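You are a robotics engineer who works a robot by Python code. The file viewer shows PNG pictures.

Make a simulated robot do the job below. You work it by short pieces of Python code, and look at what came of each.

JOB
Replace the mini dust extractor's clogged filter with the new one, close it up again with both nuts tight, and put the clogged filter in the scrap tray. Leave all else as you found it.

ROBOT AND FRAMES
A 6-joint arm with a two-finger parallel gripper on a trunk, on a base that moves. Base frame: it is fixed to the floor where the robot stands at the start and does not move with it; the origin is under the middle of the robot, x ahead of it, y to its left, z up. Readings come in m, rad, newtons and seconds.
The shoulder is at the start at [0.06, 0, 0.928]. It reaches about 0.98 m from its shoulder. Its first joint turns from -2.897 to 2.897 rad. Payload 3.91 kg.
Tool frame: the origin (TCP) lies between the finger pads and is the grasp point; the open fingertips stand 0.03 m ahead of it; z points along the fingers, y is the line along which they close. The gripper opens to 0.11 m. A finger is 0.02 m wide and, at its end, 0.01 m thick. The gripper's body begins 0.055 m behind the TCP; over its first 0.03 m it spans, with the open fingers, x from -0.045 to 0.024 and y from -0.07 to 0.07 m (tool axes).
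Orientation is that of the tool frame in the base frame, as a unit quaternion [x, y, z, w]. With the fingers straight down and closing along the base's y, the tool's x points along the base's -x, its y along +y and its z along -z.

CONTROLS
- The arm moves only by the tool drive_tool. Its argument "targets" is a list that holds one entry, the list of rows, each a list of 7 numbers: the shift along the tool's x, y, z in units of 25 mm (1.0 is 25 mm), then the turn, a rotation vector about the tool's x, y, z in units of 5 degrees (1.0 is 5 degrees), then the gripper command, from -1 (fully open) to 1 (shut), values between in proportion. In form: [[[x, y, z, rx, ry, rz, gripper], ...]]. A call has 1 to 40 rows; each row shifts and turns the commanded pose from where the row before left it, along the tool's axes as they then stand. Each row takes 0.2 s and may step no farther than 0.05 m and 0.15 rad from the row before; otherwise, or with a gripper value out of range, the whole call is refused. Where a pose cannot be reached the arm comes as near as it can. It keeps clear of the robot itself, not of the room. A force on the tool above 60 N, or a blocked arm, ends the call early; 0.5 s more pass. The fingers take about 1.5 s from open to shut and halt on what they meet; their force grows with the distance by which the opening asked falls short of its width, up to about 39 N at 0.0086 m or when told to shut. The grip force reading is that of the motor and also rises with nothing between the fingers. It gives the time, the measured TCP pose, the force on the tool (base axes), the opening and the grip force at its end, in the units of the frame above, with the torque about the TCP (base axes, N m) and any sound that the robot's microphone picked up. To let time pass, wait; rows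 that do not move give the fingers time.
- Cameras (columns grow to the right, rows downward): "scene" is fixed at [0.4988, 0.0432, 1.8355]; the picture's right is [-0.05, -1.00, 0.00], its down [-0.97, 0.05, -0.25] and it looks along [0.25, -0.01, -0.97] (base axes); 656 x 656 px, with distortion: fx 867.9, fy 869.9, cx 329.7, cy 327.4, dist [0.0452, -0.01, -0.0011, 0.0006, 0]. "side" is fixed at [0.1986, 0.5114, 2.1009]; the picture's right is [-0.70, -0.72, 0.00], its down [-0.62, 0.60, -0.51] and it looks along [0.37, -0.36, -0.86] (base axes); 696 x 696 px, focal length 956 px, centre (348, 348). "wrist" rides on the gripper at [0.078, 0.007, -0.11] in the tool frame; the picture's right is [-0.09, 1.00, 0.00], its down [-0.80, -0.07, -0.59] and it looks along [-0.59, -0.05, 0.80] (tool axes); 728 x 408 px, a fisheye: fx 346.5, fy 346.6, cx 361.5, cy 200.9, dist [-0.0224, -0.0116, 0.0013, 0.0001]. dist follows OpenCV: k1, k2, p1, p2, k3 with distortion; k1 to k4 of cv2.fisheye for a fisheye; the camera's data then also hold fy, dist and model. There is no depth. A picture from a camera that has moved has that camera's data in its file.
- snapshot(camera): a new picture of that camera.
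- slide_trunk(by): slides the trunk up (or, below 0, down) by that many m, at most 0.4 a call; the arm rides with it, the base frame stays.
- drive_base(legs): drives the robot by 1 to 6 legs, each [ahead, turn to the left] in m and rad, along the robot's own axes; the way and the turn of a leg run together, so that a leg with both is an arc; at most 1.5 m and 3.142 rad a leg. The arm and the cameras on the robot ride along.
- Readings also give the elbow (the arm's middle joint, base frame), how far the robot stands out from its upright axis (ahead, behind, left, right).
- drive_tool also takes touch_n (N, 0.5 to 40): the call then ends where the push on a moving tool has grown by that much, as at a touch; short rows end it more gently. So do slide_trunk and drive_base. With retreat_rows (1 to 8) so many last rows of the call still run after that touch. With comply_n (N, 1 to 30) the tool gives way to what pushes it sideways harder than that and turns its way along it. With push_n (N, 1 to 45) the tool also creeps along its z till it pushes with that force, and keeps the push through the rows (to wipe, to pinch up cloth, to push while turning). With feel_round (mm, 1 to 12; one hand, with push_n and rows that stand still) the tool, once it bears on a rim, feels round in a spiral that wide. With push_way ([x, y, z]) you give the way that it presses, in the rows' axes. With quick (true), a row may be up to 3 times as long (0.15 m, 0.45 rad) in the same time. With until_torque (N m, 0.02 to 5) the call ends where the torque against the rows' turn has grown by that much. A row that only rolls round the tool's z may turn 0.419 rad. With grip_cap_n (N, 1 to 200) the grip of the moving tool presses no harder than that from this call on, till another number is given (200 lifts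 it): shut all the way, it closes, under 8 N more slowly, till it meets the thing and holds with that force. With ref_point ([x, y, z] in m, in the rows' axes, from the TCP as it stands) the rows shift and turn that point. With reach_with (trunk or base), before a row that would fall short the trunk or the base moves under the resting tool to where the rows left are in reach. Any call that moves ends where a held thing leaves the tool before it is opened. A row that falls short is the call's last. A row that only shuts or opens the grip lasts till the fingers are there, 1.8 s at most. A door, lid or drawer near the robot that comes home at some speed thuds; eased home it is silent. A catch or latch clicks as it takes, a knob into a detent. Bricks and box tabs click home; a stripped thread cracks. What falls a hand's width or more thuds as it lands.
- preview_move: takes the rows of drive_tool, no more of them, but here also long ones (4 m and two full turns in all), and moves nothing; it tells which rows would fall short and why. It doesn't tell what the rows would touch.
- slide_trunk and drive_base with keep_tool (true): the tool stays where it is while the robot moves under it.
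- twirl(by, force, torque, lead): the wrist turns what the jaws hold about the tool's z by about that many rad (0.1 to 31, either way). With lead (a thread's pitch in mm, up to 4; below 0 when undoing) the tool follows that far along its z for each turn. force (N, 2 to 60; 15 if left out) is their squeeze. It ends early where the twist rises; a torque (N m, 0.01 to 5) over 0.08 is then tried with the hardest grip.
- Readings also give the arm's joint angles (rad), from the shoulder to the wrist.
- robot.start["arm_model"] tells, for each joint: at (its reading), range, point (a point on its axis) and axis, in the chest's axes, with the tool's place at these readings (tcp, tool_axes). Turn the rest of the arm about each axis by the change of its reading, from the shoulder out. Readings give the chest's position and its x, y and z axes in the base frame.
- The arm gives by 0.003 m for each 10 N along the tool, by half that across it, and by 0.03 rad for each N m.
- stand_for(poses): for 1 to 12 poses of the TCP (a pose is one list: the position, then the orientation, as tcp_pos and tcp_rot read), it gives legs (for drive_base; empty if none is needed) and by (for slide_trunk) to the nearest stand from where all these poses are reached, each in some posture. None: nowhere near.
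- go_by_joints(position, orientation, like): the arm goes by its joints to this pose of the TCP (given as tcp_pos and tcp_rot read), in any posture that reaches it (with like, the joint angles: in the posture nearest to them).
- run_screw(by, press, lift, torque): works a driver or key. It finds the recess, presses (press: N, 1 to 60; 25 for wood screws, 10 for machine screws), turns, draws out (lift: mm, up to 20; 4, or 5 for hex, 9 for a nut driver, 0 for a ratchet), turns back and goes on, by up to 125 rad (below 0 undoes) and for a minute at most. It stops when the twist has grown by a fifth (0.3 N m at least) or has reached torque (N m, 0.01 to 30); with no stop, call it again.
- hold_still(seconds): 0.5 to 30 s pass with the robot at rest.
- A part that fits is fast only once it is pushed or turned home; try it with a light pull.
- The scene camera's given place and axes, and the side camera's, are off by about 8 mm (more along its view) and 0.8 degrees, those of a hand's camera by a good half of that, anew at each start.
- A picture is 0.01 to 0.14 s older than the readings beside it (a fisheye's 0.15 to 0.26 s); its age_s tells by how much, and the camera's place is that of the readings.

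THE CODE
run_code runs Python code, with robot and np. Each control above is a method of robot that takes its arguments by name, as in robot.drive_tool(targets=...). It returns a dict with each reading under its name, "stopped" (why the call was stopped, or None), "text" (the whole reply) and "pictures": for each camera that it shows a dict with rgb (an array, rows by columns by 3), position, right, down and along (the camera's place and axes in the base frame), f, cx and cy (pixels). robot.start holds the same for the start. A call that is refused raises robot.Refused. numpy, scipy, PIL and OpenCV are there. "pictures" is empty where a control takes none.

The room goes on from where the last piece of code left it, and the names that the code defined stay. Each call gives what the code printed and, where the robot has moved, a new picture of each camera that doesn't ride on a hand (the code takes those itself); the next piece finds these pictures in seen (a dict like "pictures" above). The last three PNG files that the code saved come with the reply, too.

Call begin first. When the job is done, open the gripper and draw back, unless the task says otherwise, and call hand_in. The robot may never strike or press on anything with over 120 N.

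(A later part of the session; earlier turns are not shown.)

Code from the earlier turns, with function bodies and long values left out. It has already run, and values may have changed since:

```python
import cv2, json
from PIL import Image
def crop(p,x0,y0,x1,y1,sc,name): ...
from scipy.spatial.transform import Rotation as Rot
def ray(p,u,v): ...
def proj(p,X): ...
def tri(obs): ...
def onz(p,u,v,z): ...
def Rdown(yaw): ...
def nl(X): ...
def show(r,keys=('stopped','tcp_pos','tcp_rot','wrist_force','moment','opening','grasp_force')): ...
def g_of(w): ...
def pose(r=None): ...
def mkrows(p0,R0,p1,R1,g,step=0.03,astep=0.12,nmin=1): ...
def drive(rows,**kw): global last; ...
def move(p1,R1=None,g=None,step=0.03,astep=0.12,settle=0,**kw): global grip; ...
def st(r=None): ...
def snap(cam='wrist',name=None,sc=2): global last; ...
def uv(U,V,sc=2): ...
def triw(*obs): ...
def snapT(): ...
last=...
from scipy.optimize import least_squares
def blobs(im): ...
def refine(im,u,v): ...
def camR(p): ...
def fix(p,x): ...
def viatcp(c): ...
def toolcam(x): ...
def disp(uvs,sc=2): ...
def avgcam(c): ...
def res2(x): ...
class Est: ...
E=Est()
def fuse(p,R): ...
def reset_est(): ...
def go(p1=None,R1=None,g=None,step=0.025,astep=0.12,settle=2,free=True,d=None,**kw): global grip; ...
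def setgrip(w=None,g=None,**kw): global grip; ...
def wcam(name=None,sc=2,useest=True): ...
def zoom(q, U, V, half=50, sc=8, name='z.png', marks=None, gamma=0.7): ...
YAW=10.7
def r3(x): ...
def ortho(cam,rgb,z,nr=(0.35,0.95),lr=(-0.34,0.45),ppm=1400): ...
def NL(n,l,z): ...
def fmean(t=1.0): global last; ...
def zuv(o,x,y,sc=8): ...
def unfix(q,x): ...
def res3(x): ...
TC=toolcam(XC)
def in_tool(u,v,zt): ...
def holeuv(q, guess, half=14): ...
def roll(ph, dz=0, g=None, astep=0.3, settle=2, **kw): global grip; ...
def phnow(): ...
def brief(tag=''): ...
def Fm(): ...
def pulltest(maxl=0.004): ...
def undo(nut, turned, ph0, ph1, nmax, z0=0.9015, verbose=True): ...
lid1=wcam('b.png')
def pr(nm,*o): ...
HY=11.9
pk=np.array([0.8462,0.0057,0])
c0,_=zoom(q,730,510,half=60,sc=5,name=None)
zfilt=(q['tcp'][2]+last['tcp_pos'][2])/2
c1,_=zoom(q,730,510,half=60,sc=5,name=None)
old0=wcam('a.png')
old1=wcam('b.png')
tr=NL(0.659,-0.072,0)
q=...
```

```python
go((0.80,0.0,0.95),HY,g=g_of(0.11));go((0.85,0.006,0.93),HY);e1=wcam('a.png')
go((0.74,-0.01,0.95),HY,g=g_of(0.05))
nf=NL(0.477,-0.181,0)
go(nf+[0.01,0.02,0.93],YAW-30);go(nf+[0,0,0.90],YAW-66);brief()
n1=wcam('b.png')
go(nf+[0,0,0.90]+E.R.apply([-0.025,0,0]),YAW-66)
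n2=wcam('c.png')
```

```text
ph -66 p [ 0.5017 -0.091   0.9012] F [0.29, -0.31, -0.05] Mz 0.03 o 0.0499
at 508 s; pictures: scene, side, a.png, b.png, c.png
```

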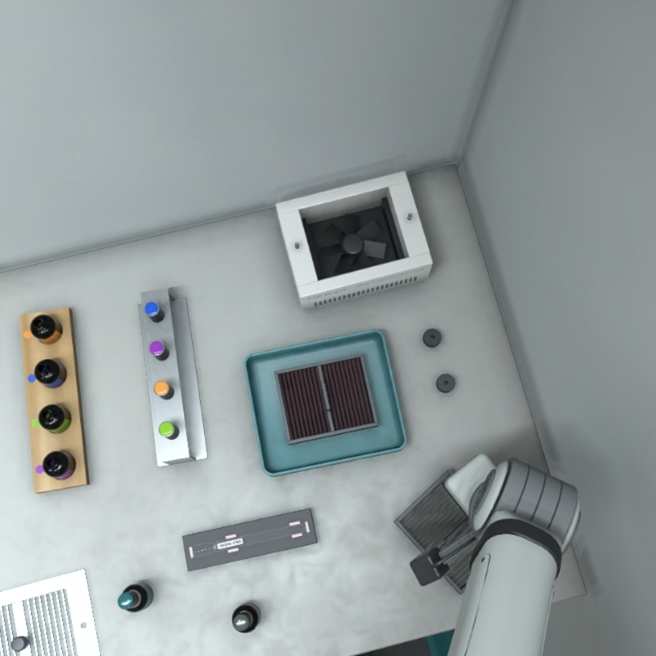

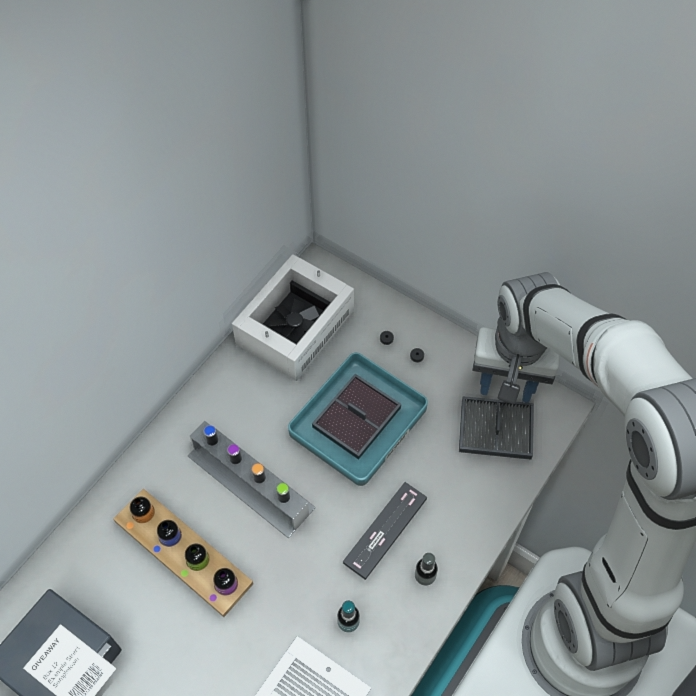

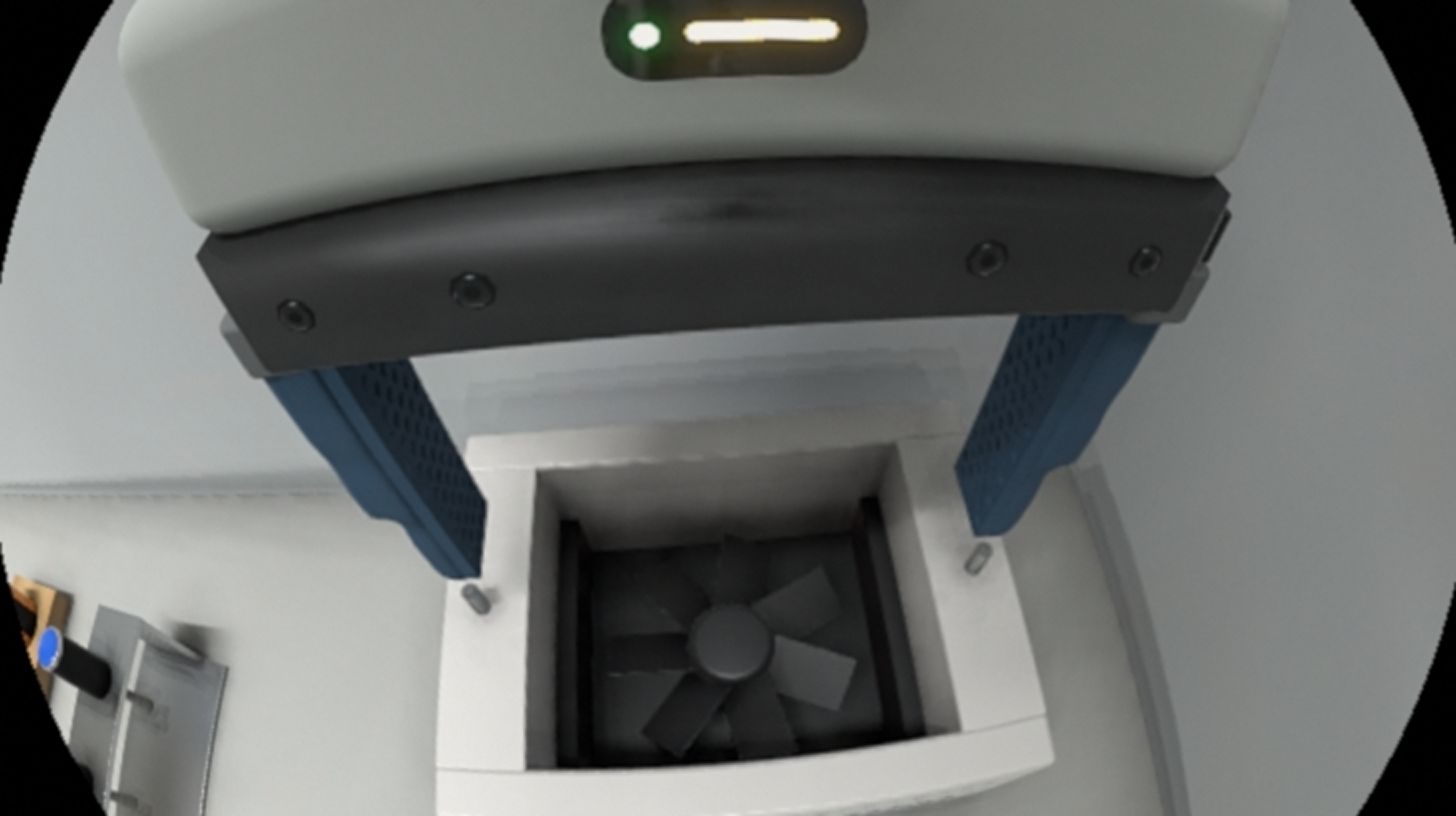

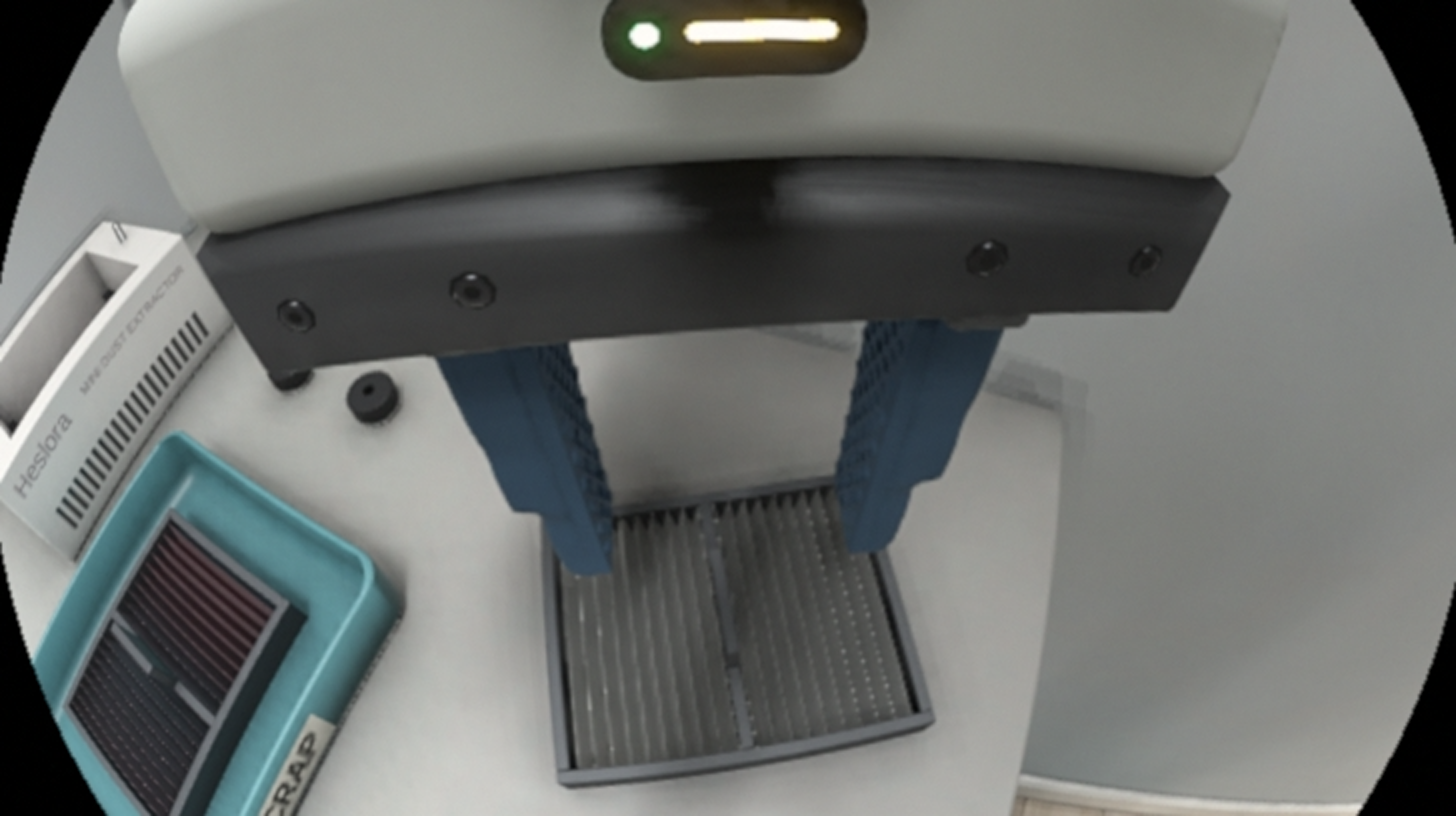

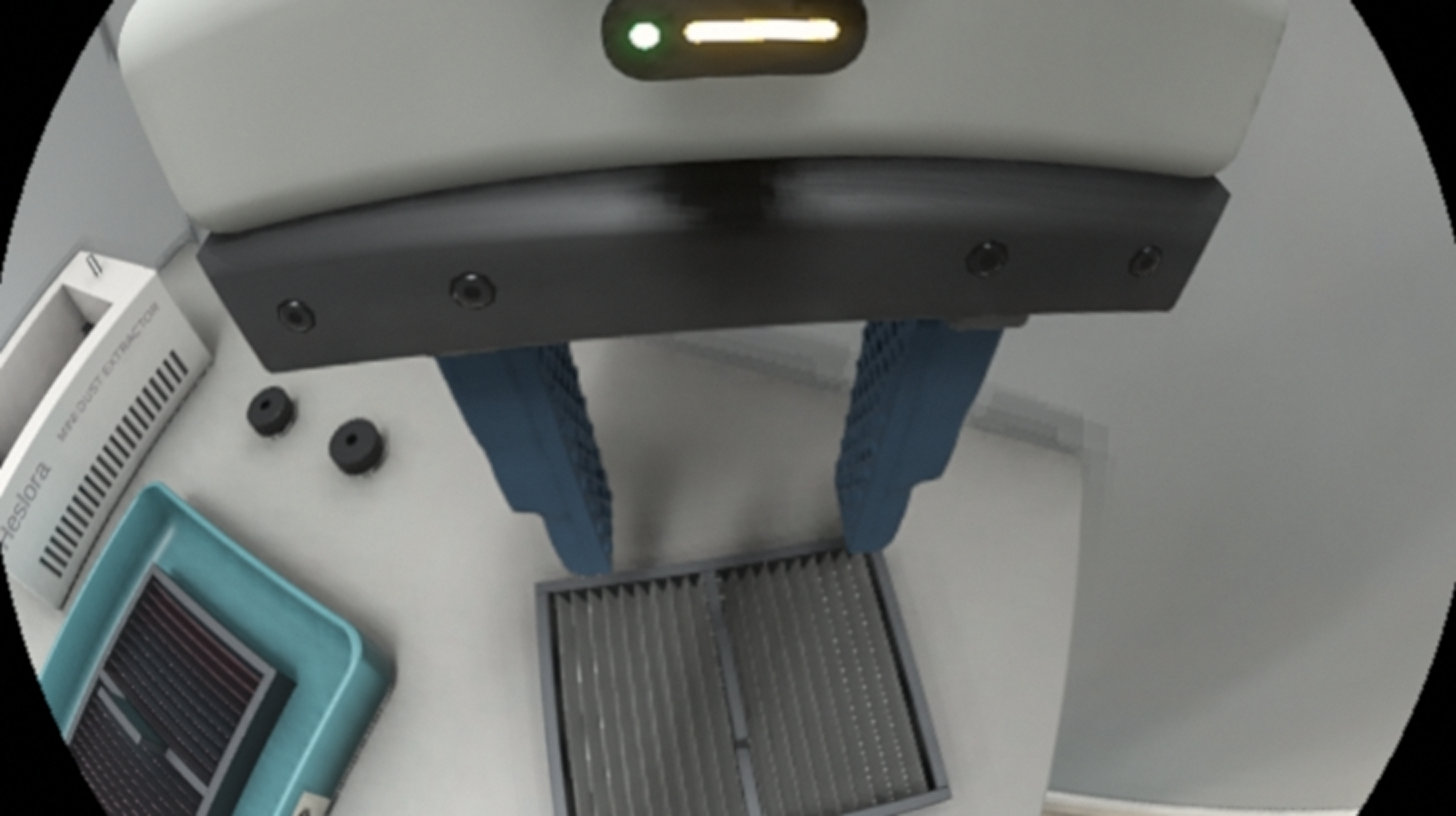

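```python
zf=0.816
FL=onz(n1,*uv(557,780),zf);FR=onz(n1,*uv(935,718),zf);BL=onz(n2,*uv(536,584),zf);FR2=onz(n2,*uv(951,795),zf);BM=onz(n2,*uv(709,562),zf)
print(FL,FR,FR2,BL,np.linalg.norm(FL-FR),np.linalg.norm(FL-BL))
cn=(BL+(FR+FR2)/2)/2
a1=np.degrees(np.arctan2(*(BL-FL)[1::-1]));a2=np.degrees(np.arctan2(*(FL-FR)[1::-1]))-90
print(cn,a1,a2,triw((n1,732,655),(n2,741,740)))
# old filter in the hand, for reference
for c in [(513,397),(909,370),(488,723),(994,680)]: print(in_tool(*uv(*c),0.033))
NY=(a1+a2)/2
go((cn[0],cn[1],0.90),NY,g=g_of(0.02));go((cn[0],cn[1],0.87),NY,step=0.005,touch_n=3)
go((cn[0],cn[1],0.8495),NY,step=0.002,touch_n=3);brief()
n3=wcam('a.png')
```

```text
[ 0.5168 -0.0238  0.816 ] [ 0.4357 -0.0896  0.816 ] [ 0.4363 -0.0917  0.816 ] [ 0.5705 -0.0897  0.816 ] 0.10449928898366327 0.08501545959970164
[ 0.5032 -0.0902  0.816 ] -50.852963733993995 -50.965496052951735 (array([ 0.4951, -0.0808,  0.8148]), [0.0001, 0.0001])
[-0.0432  0.0527  0.033 ]
[-0.0426 -0.0522  0.033 ]
[0.0416 0.0524 0.033 ]
[ 0.0419 -0.0525  0.033 ]
 ph -62 p [ 0.5031 -0.0911  0.8501] F [0.21, -0.14, 0.03] Mz 0.0 o 0.02
at 514 s; pictures: scene, side, a.png
```

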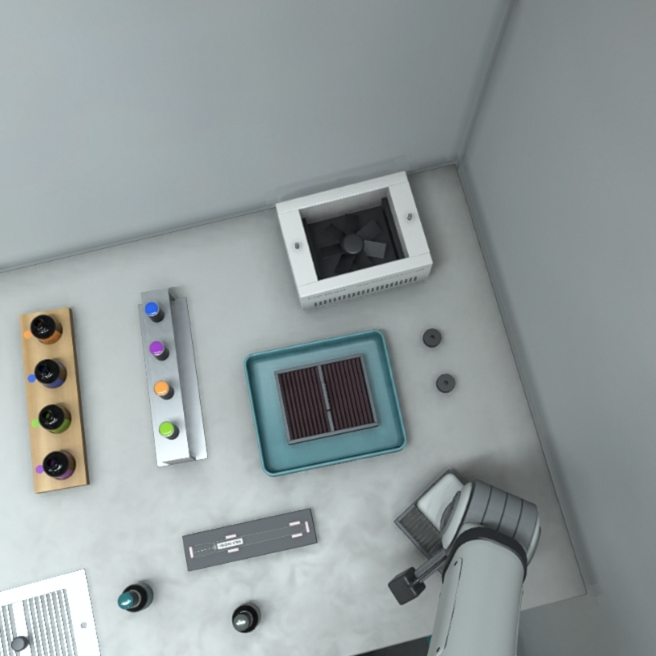

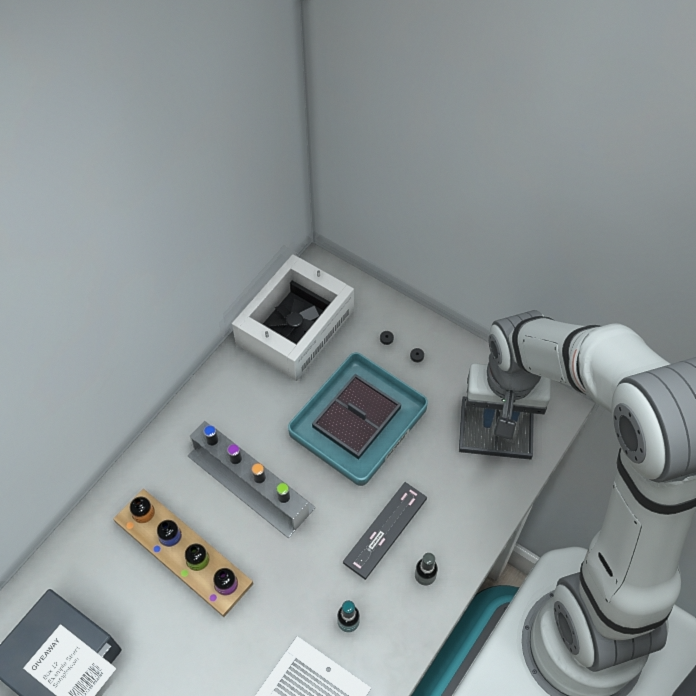

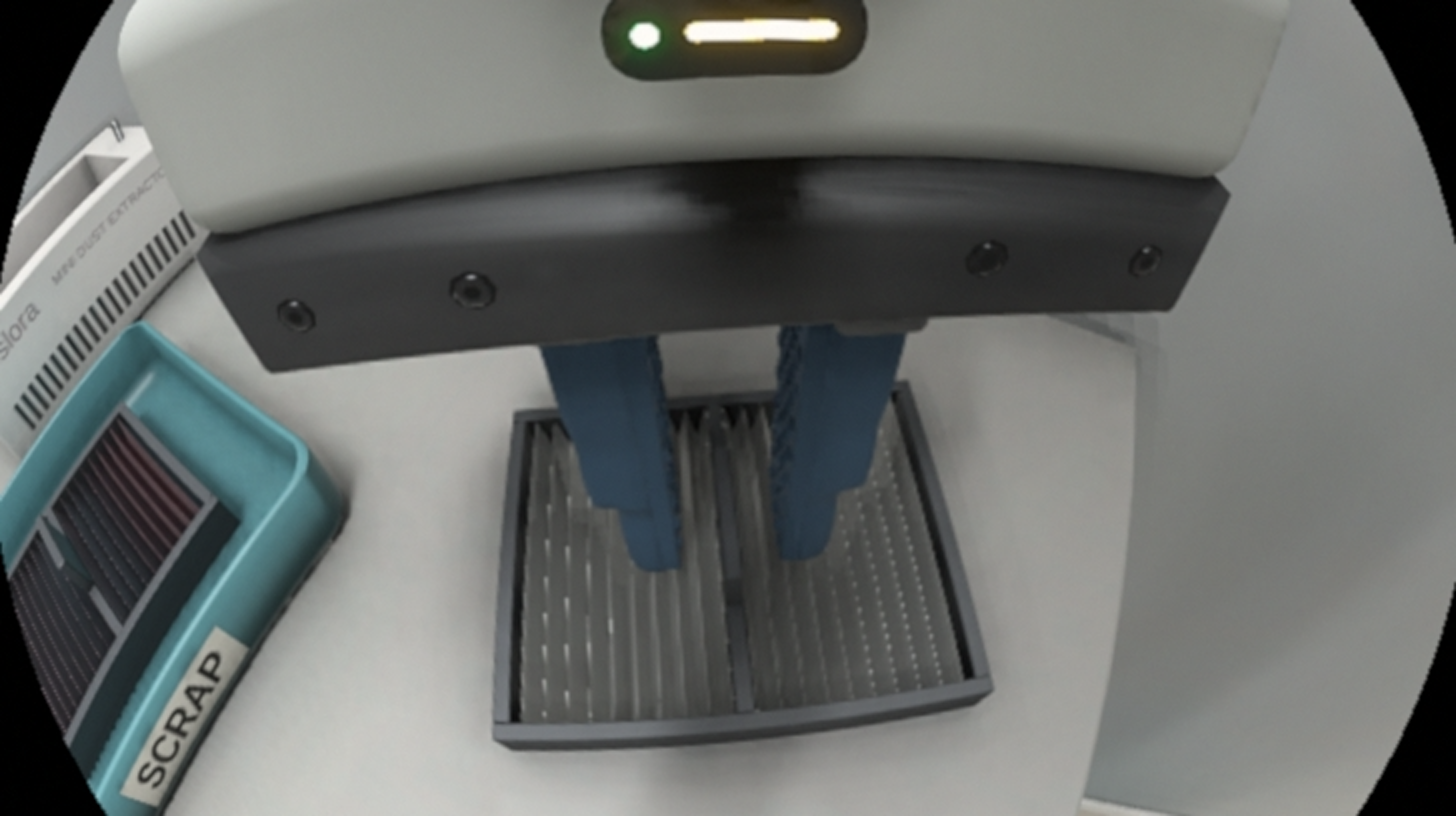

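```python
model=np.array([[-0.0424,0.0525],[-0.0424,-0.0525],[0.0424,0.0525],[0.0424,-0.0525]])
def fitrect(cs,model=model,z0=0.033):
    U=np.array([uv(*c) for c in cs])
    def f(x):
        c,s=np.cos(x[3]),np.sin(x[3]);X=np.c_[model@np.array([[c,s],[-s,c]])+x[:2],np.full(len(model),x[2])]
        return (proj(TC,X)-U).ravel()
    r=least_squares(f,[0,0,z0,0],x_scale=0.001);return np.r_[r.x[:3]*1000,np.degrees(r.x[3])],np.abs(r.fun).max()
fo=fitrect([(513,397),(909,370),(488,723),(994,680)]);fn=fitrect([(514,412),(907,381),(493,738),(993,688)]);print(fo,fn)
d=(fn[0]-fo[0])
go(E.p+E.R.apply([fn[0][0]/1000,d[1]/1000,min(d[2]/1000,0.002)]),E.R*Rot.from_rotvec([0,0,np.radians(d[3])]),settle=3);brief()
setgrip(g=1,grip_cap_n=25);brief()
go(d=[0,0,0.015],step=0.003);go(d=[0,0,0.06],step=0.012);brief()
n4=wcam('a.png')
```

```text
(array([-0.7104,  0.0163, 33.2264,  0.0579]), np.float64(0.4643645191771384)) (array([ 1.2905,  0.0148, 36.0129, -0.5895]), np.float64(0.5487458987452101))
 ph -61 p [ 0.5027 -0.0904  0.8481] F [0.08, 0.42, 0.02] Mz 0.02 o 0.02  
 ph -61 p [ 0.5028 -0.0904  0.8476] F [0.14, -0.06, 0.39] Mz -0.01 o 0.0029  
 ph -61 p [ 0.5018 -0.088   0.9236] F [-0.16, 0.21, -0.18] Mz 0.01 o 0.0029
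at 520 s; pictures: scene, side, a.png
```

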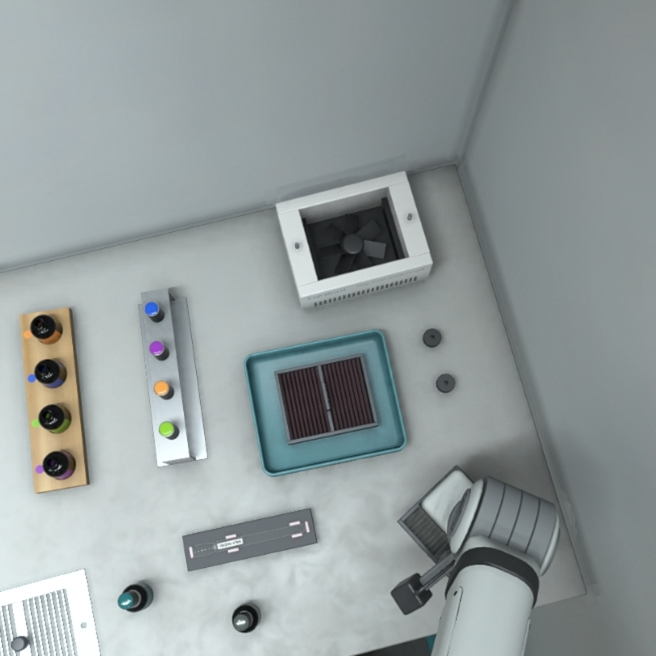

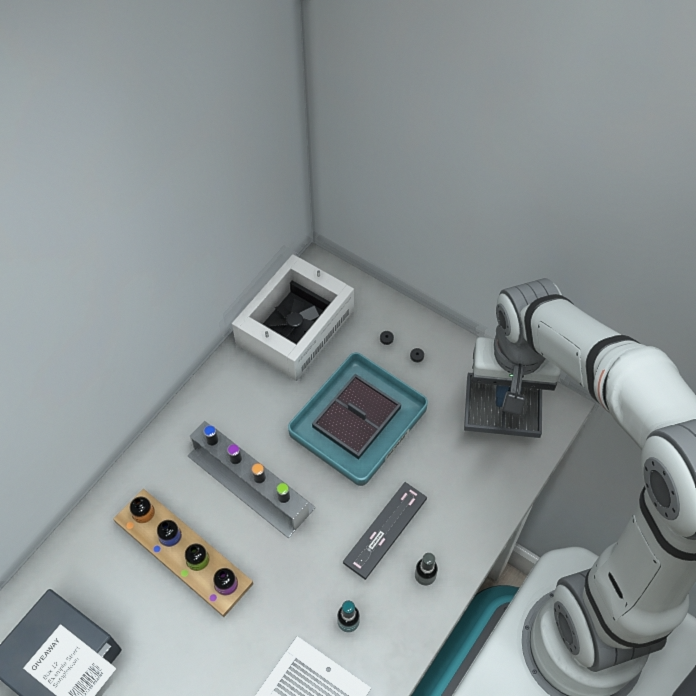

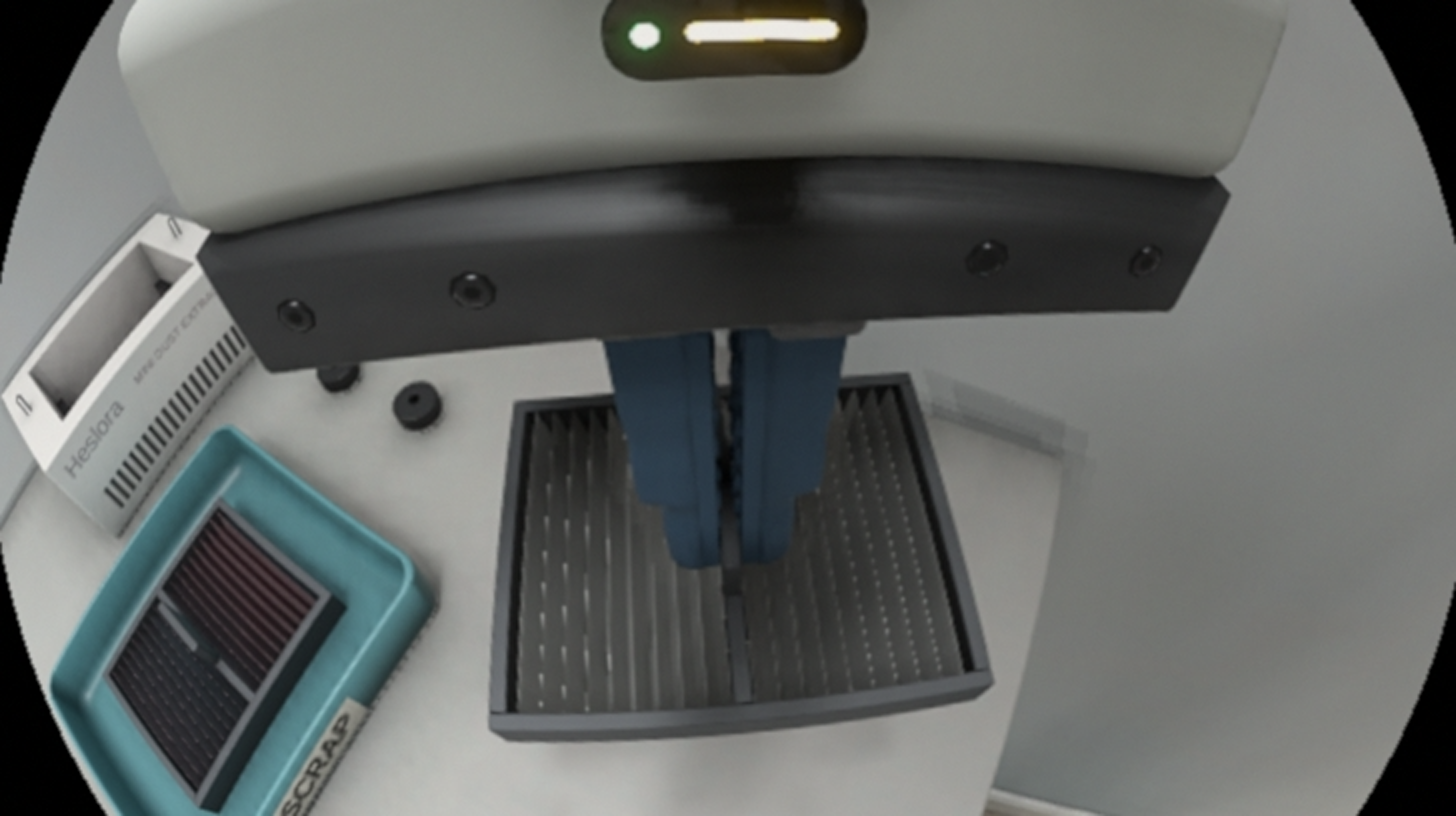

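```python
fn=fitrect([(514,401),(909,373),(489,727),(993,682)]);print(fn)
go((0.60,-0.03,0.955),-15,step=0.02)
go((0.80,0.0,0.955),HY,step=0.02)
tgt=np.array([0.8463,0.0056,0])
go(tgt+[0,0,0.945],HY);go(tgt+[0,0,0.9257],HY,step=0.004,touch_n=3,settle=3);brief()
n5=wcam('a.png')
def blend(a,b,name,sc=2):
    A=cv2.cvtColor(a['rgb'],cv2.COLOR_RGB2GRAY)[::-1,::-1];B=cv2.cvtColor(b['rgb'],cv2.COLOR_RGB2GRAY)[::-1,::-1]
    im=np.dstack([A,B,B])[150:,180:560]
    Image.fromarray(cv2.resize(np.ascontiguousarray(im),None,fx=4,fy=4,interpolation=cv2.INTER_CUBIC)).save(name)
blend(old1,n5,'b.png')
```

```text
(array([-0.2346,  0.0077, 34.0726, -0.044 ]), np.float64(0.3868238604358112))
 ph 1 p [0.8465 0.0064 0.9257] F [0.01, -0.05, -0.25] Mz -0.03 o 0.0029
at 527 s; pictures: scene, side, a.png, b.png
```

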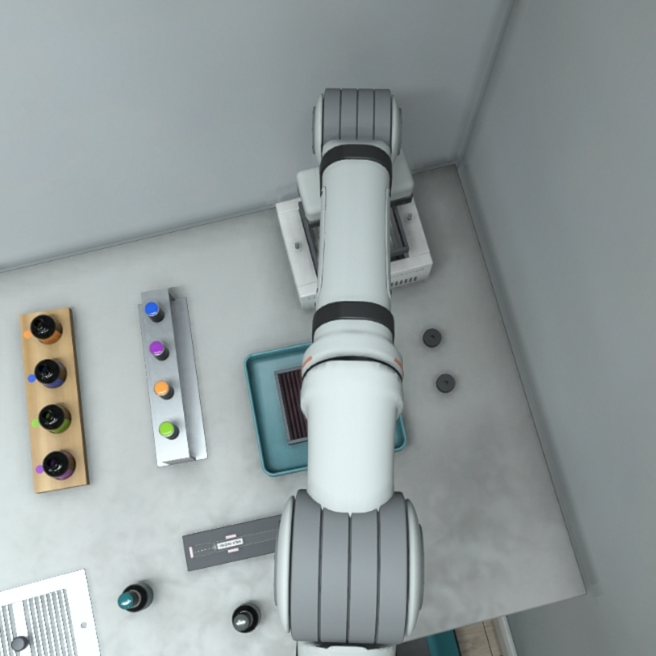

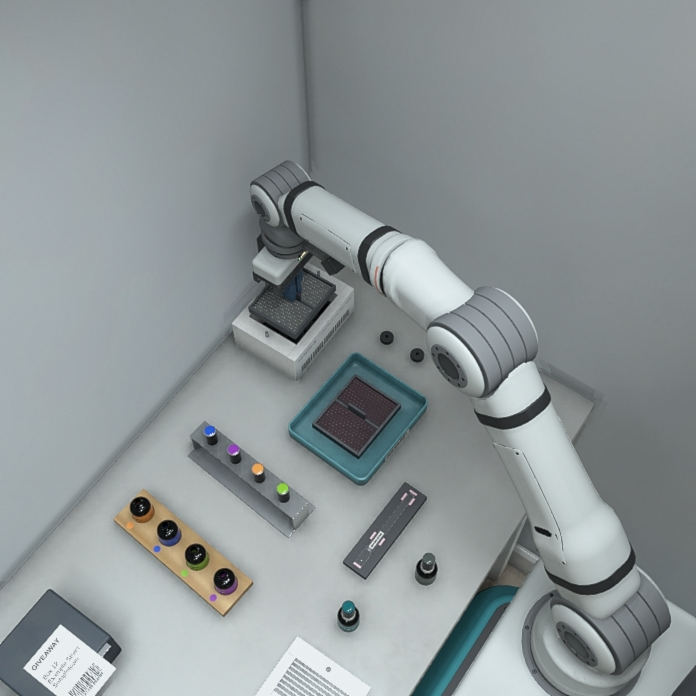

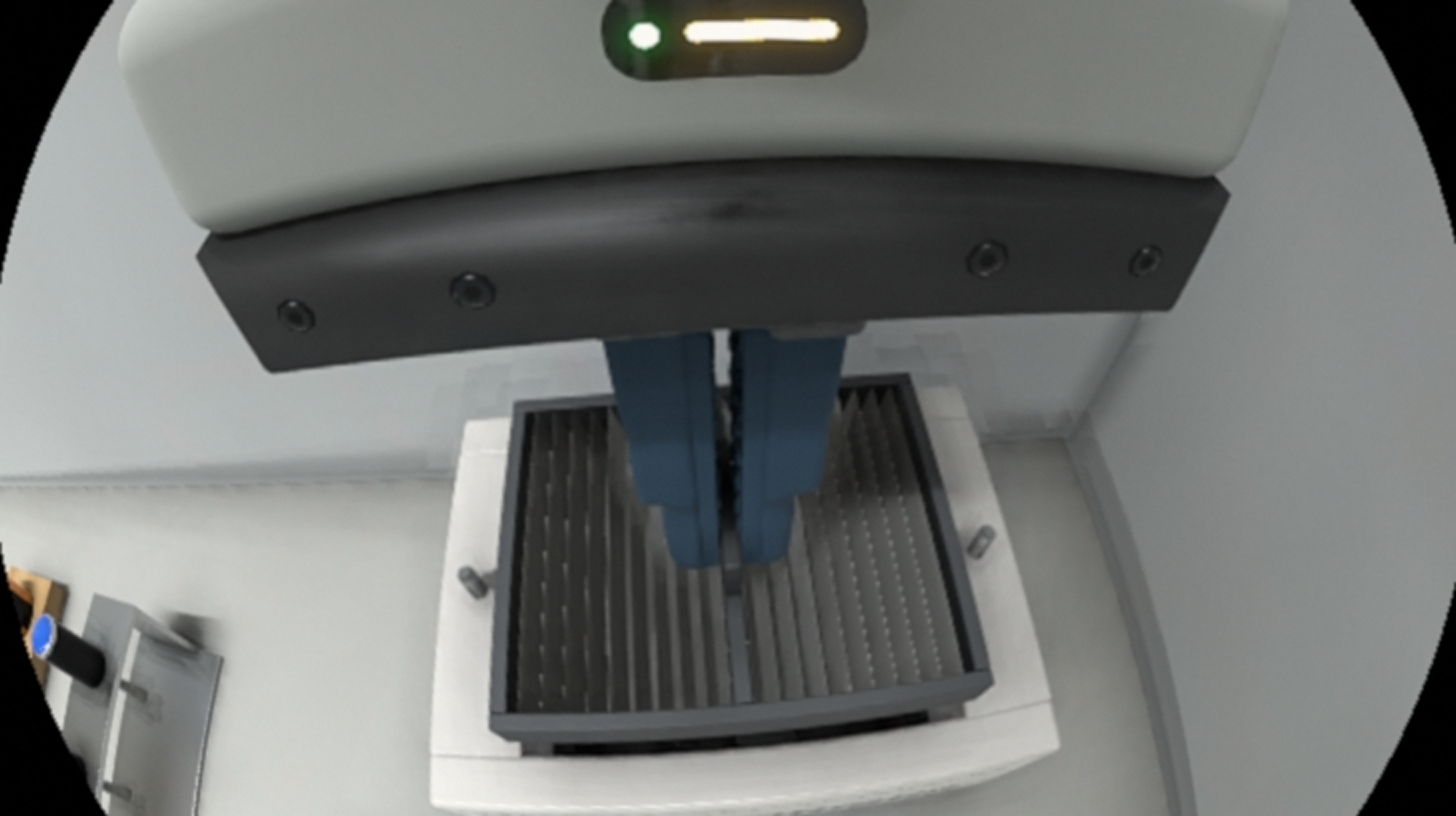

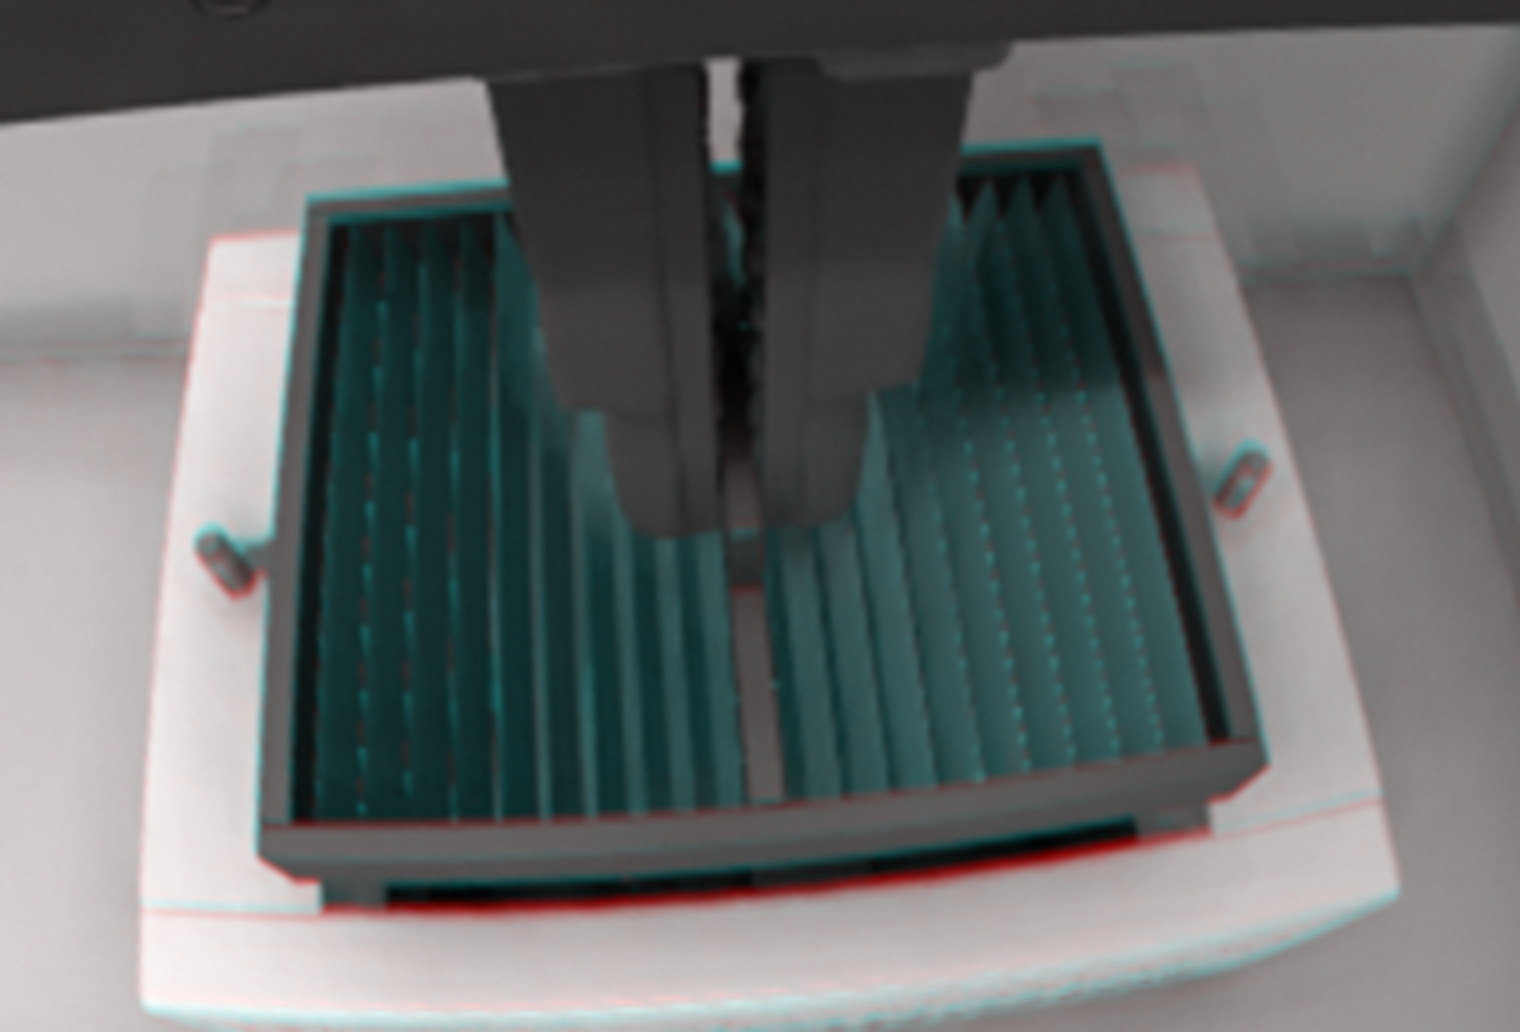

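```python
go(tgt+[0,0,0.905],HY,step=0.001,touch_n=2.5,settle=2);brief()
if not last['stopped']:
    go(tgt+[0,0,0.876],HY,step=0.001,touch_n=2.5,settle=0);brief()
n6=wcam('a.png',useest=False);print(n6['tcp'])
```

```text
ph 1 p [0.8479 0.0075 0.9058] F [-0.01, 0.14, -0.68] Mz -0.01 o 0.0029  
STOP: stopped in row 26: the force on the tool changed by as much as was asked; the commanded pose now lies on the row's line, as far along as the tool got
 ph 1 p [0.8491 0.0062 0.8816] F [-0.8, 0.3, 0.3] Mz -0.02 o 0.0029 stopped in row 26: the force on the tool changed by as much as was asked; the commanded pose now lies on the row's line, as far along as the tool got 
[0.8481 0.0067 0.8816]
at 538 s; pictures: scene, side, a.png
```

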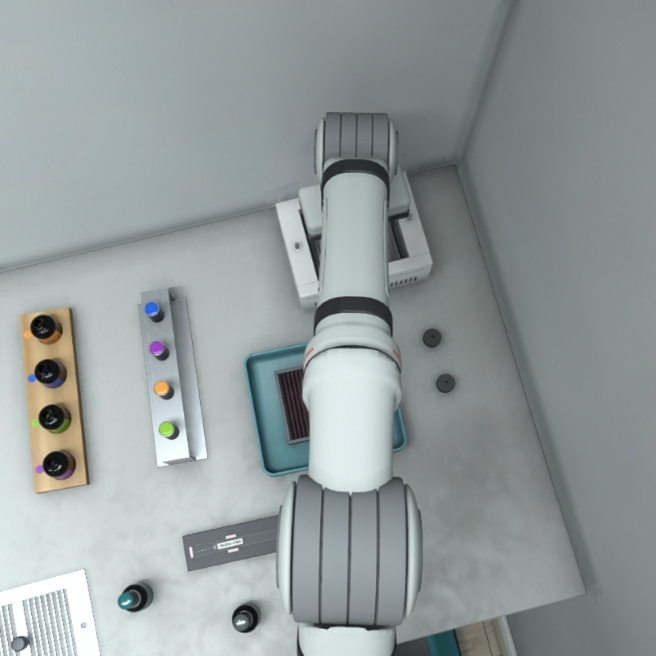

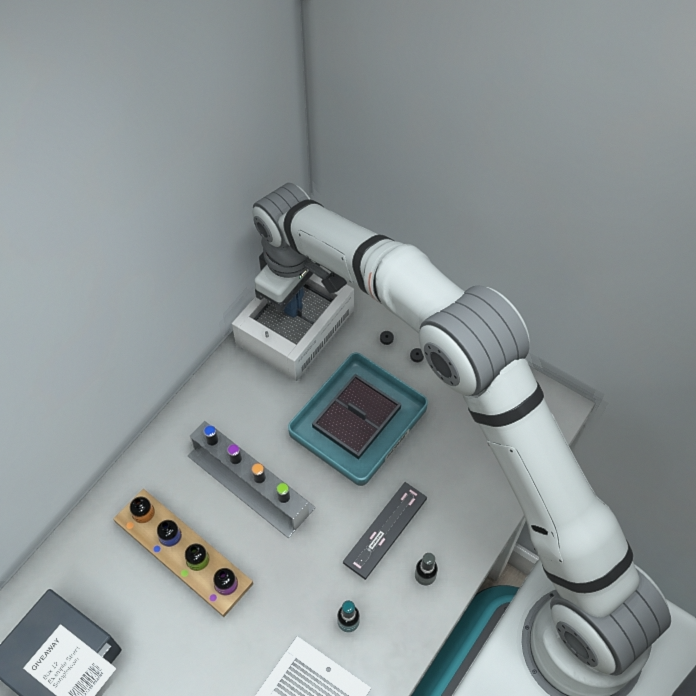

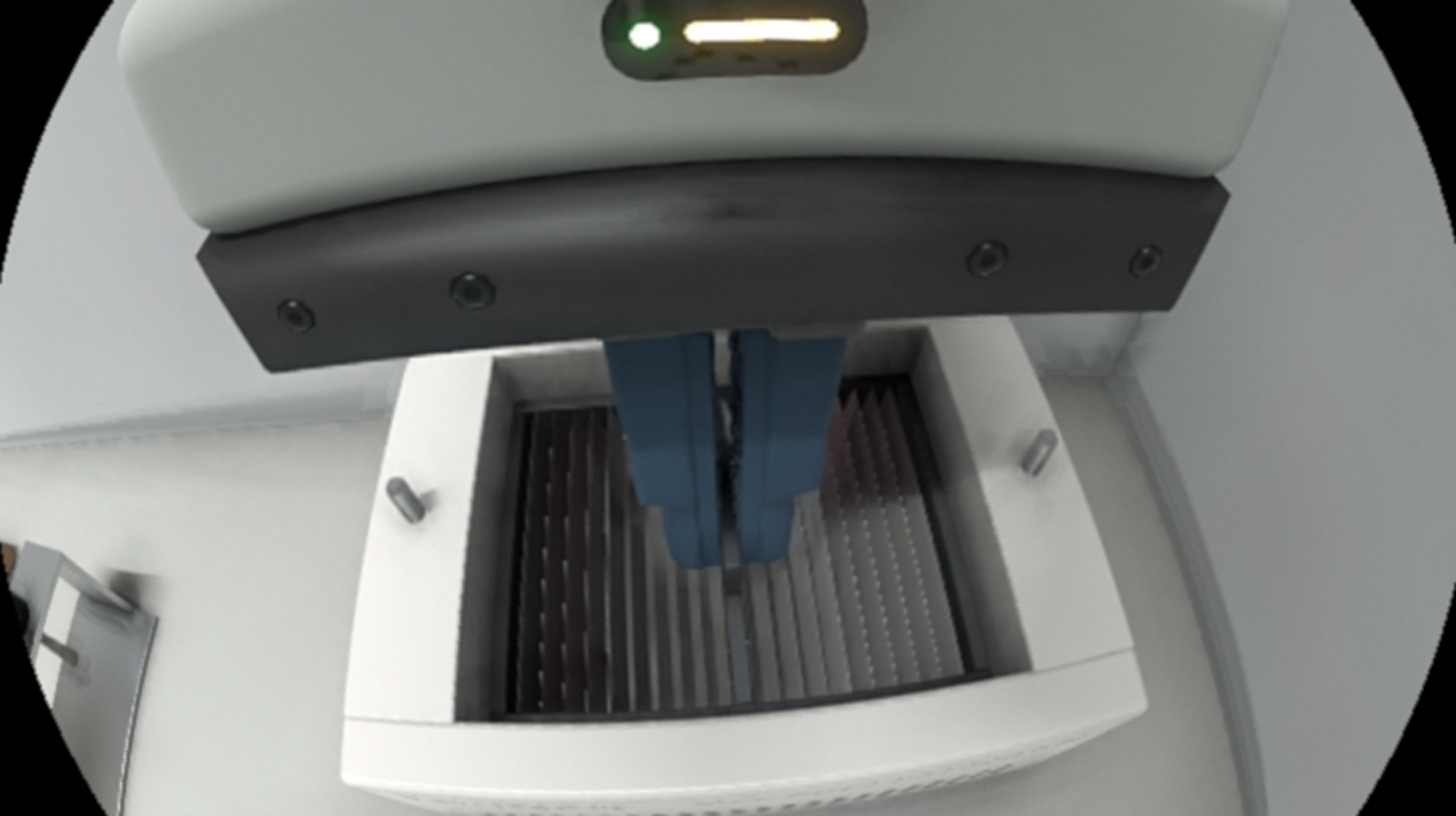

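```python
go(d=[-0.0013,-0.0005,0.0005],free=False);brief()
go(d=[0,0,-0.004],step=0.0005,touch_n=5,settle=0,free=False);brief()
fmean(0.5);brief()
setgrip(0.02);brief()
go(d=[0,0,0.03],step=0.005);go((0.85,0.006,0.93),HY,g=g_of(0.11),settle=6)
e2=wcam('a.png')
go((0.835,0.005,0.935),HY,g=g_of(0.04),settle=4)
```

```text
ph 1 p [0.8464 0.006  0.8819] F [0.62, -0.05, -0.32] Mz 0.04 o 0.0029  
 ph 1 p [0.8462 0.0059 0.8817] F [0.5, -0.5, 4.2] Mz -0.03 o 0.0029  
 ph 1 p [0.8462 0.0059 0.8817] F [-0.28, 0.12, 4.48] Mz -0.01 o 0.0029  
 ph 1 p [0.8465 0.0059 0.8815] F [-0.3, -0.17, 0.19] Mz 0.03 o 0.02
at 548 s; pictures: scene, side, a.png
```

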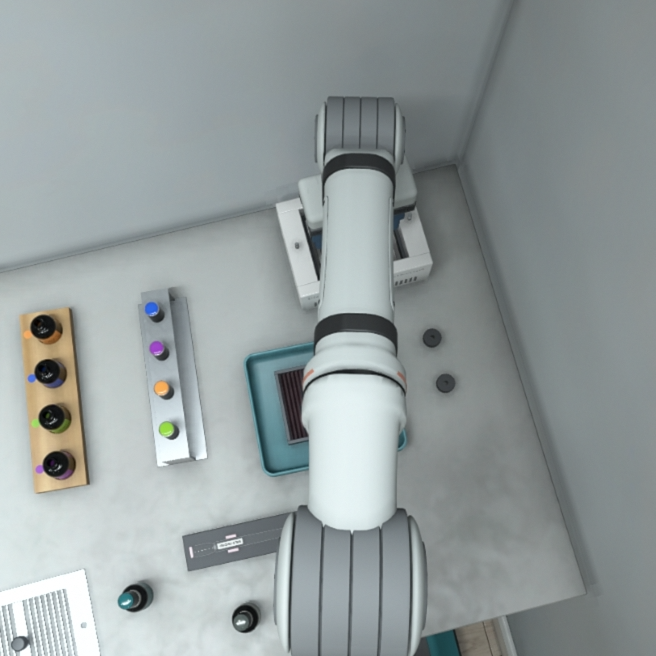

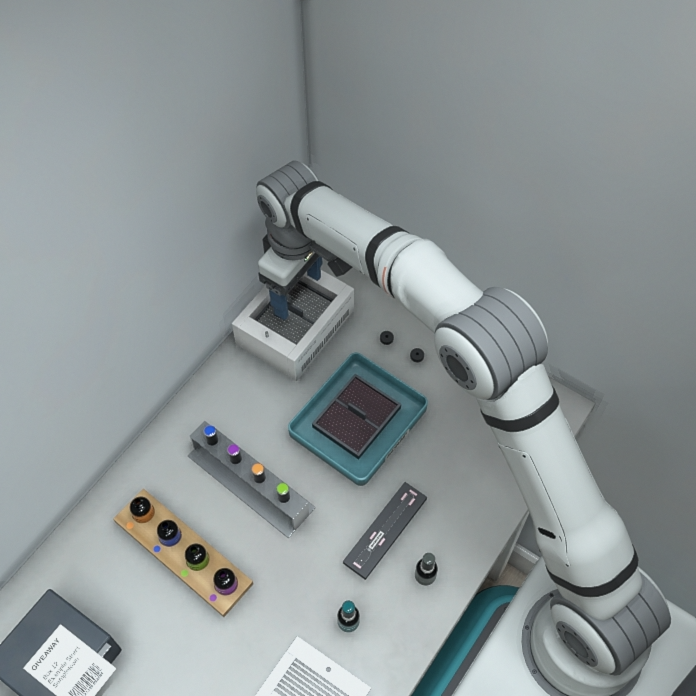

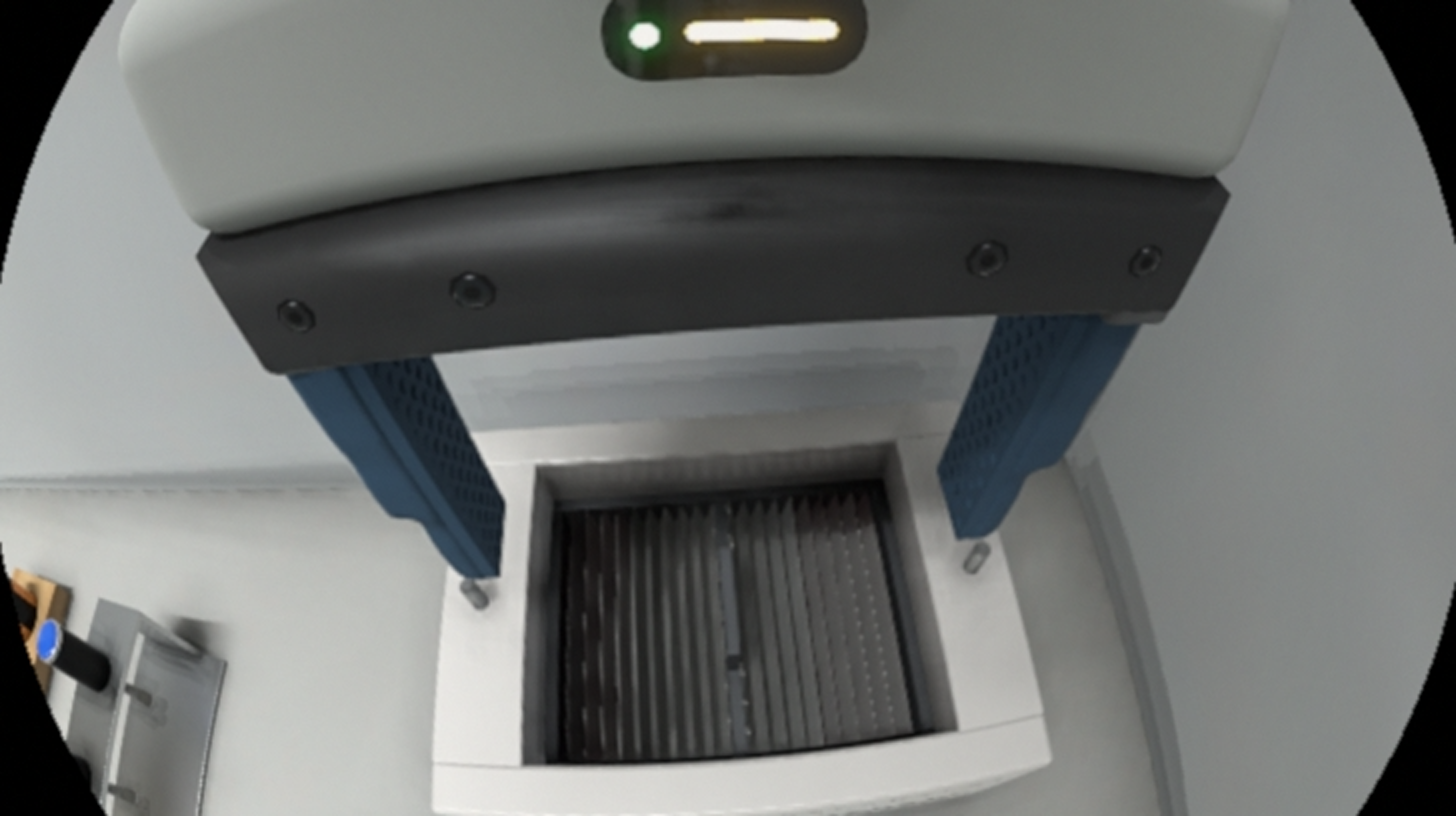

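```python
go(NL(0.75,-0.12,0.985),YAW,g=g_of(0.03))
go(NL(0.475,0.32,0.985),YAW,step=0.035)
pl=np.array([0.4085,0.4008,0])
go(pl+[0,0,0.88],YAW,step=0.015);go(pl+[0,0,0.8365],YAW,step=0.003,touch_n=3,settle=3);brief()
q=wcam('a.png');blend(lid1,q,'b.png')
```

```text
ph 0 p [0.4083 0.3989 0.8365] F [0.23, 0.28, 0.01] Mz 0.0 o 0.03
at 560 s; pictures: scene, side, a.png, b.png
```

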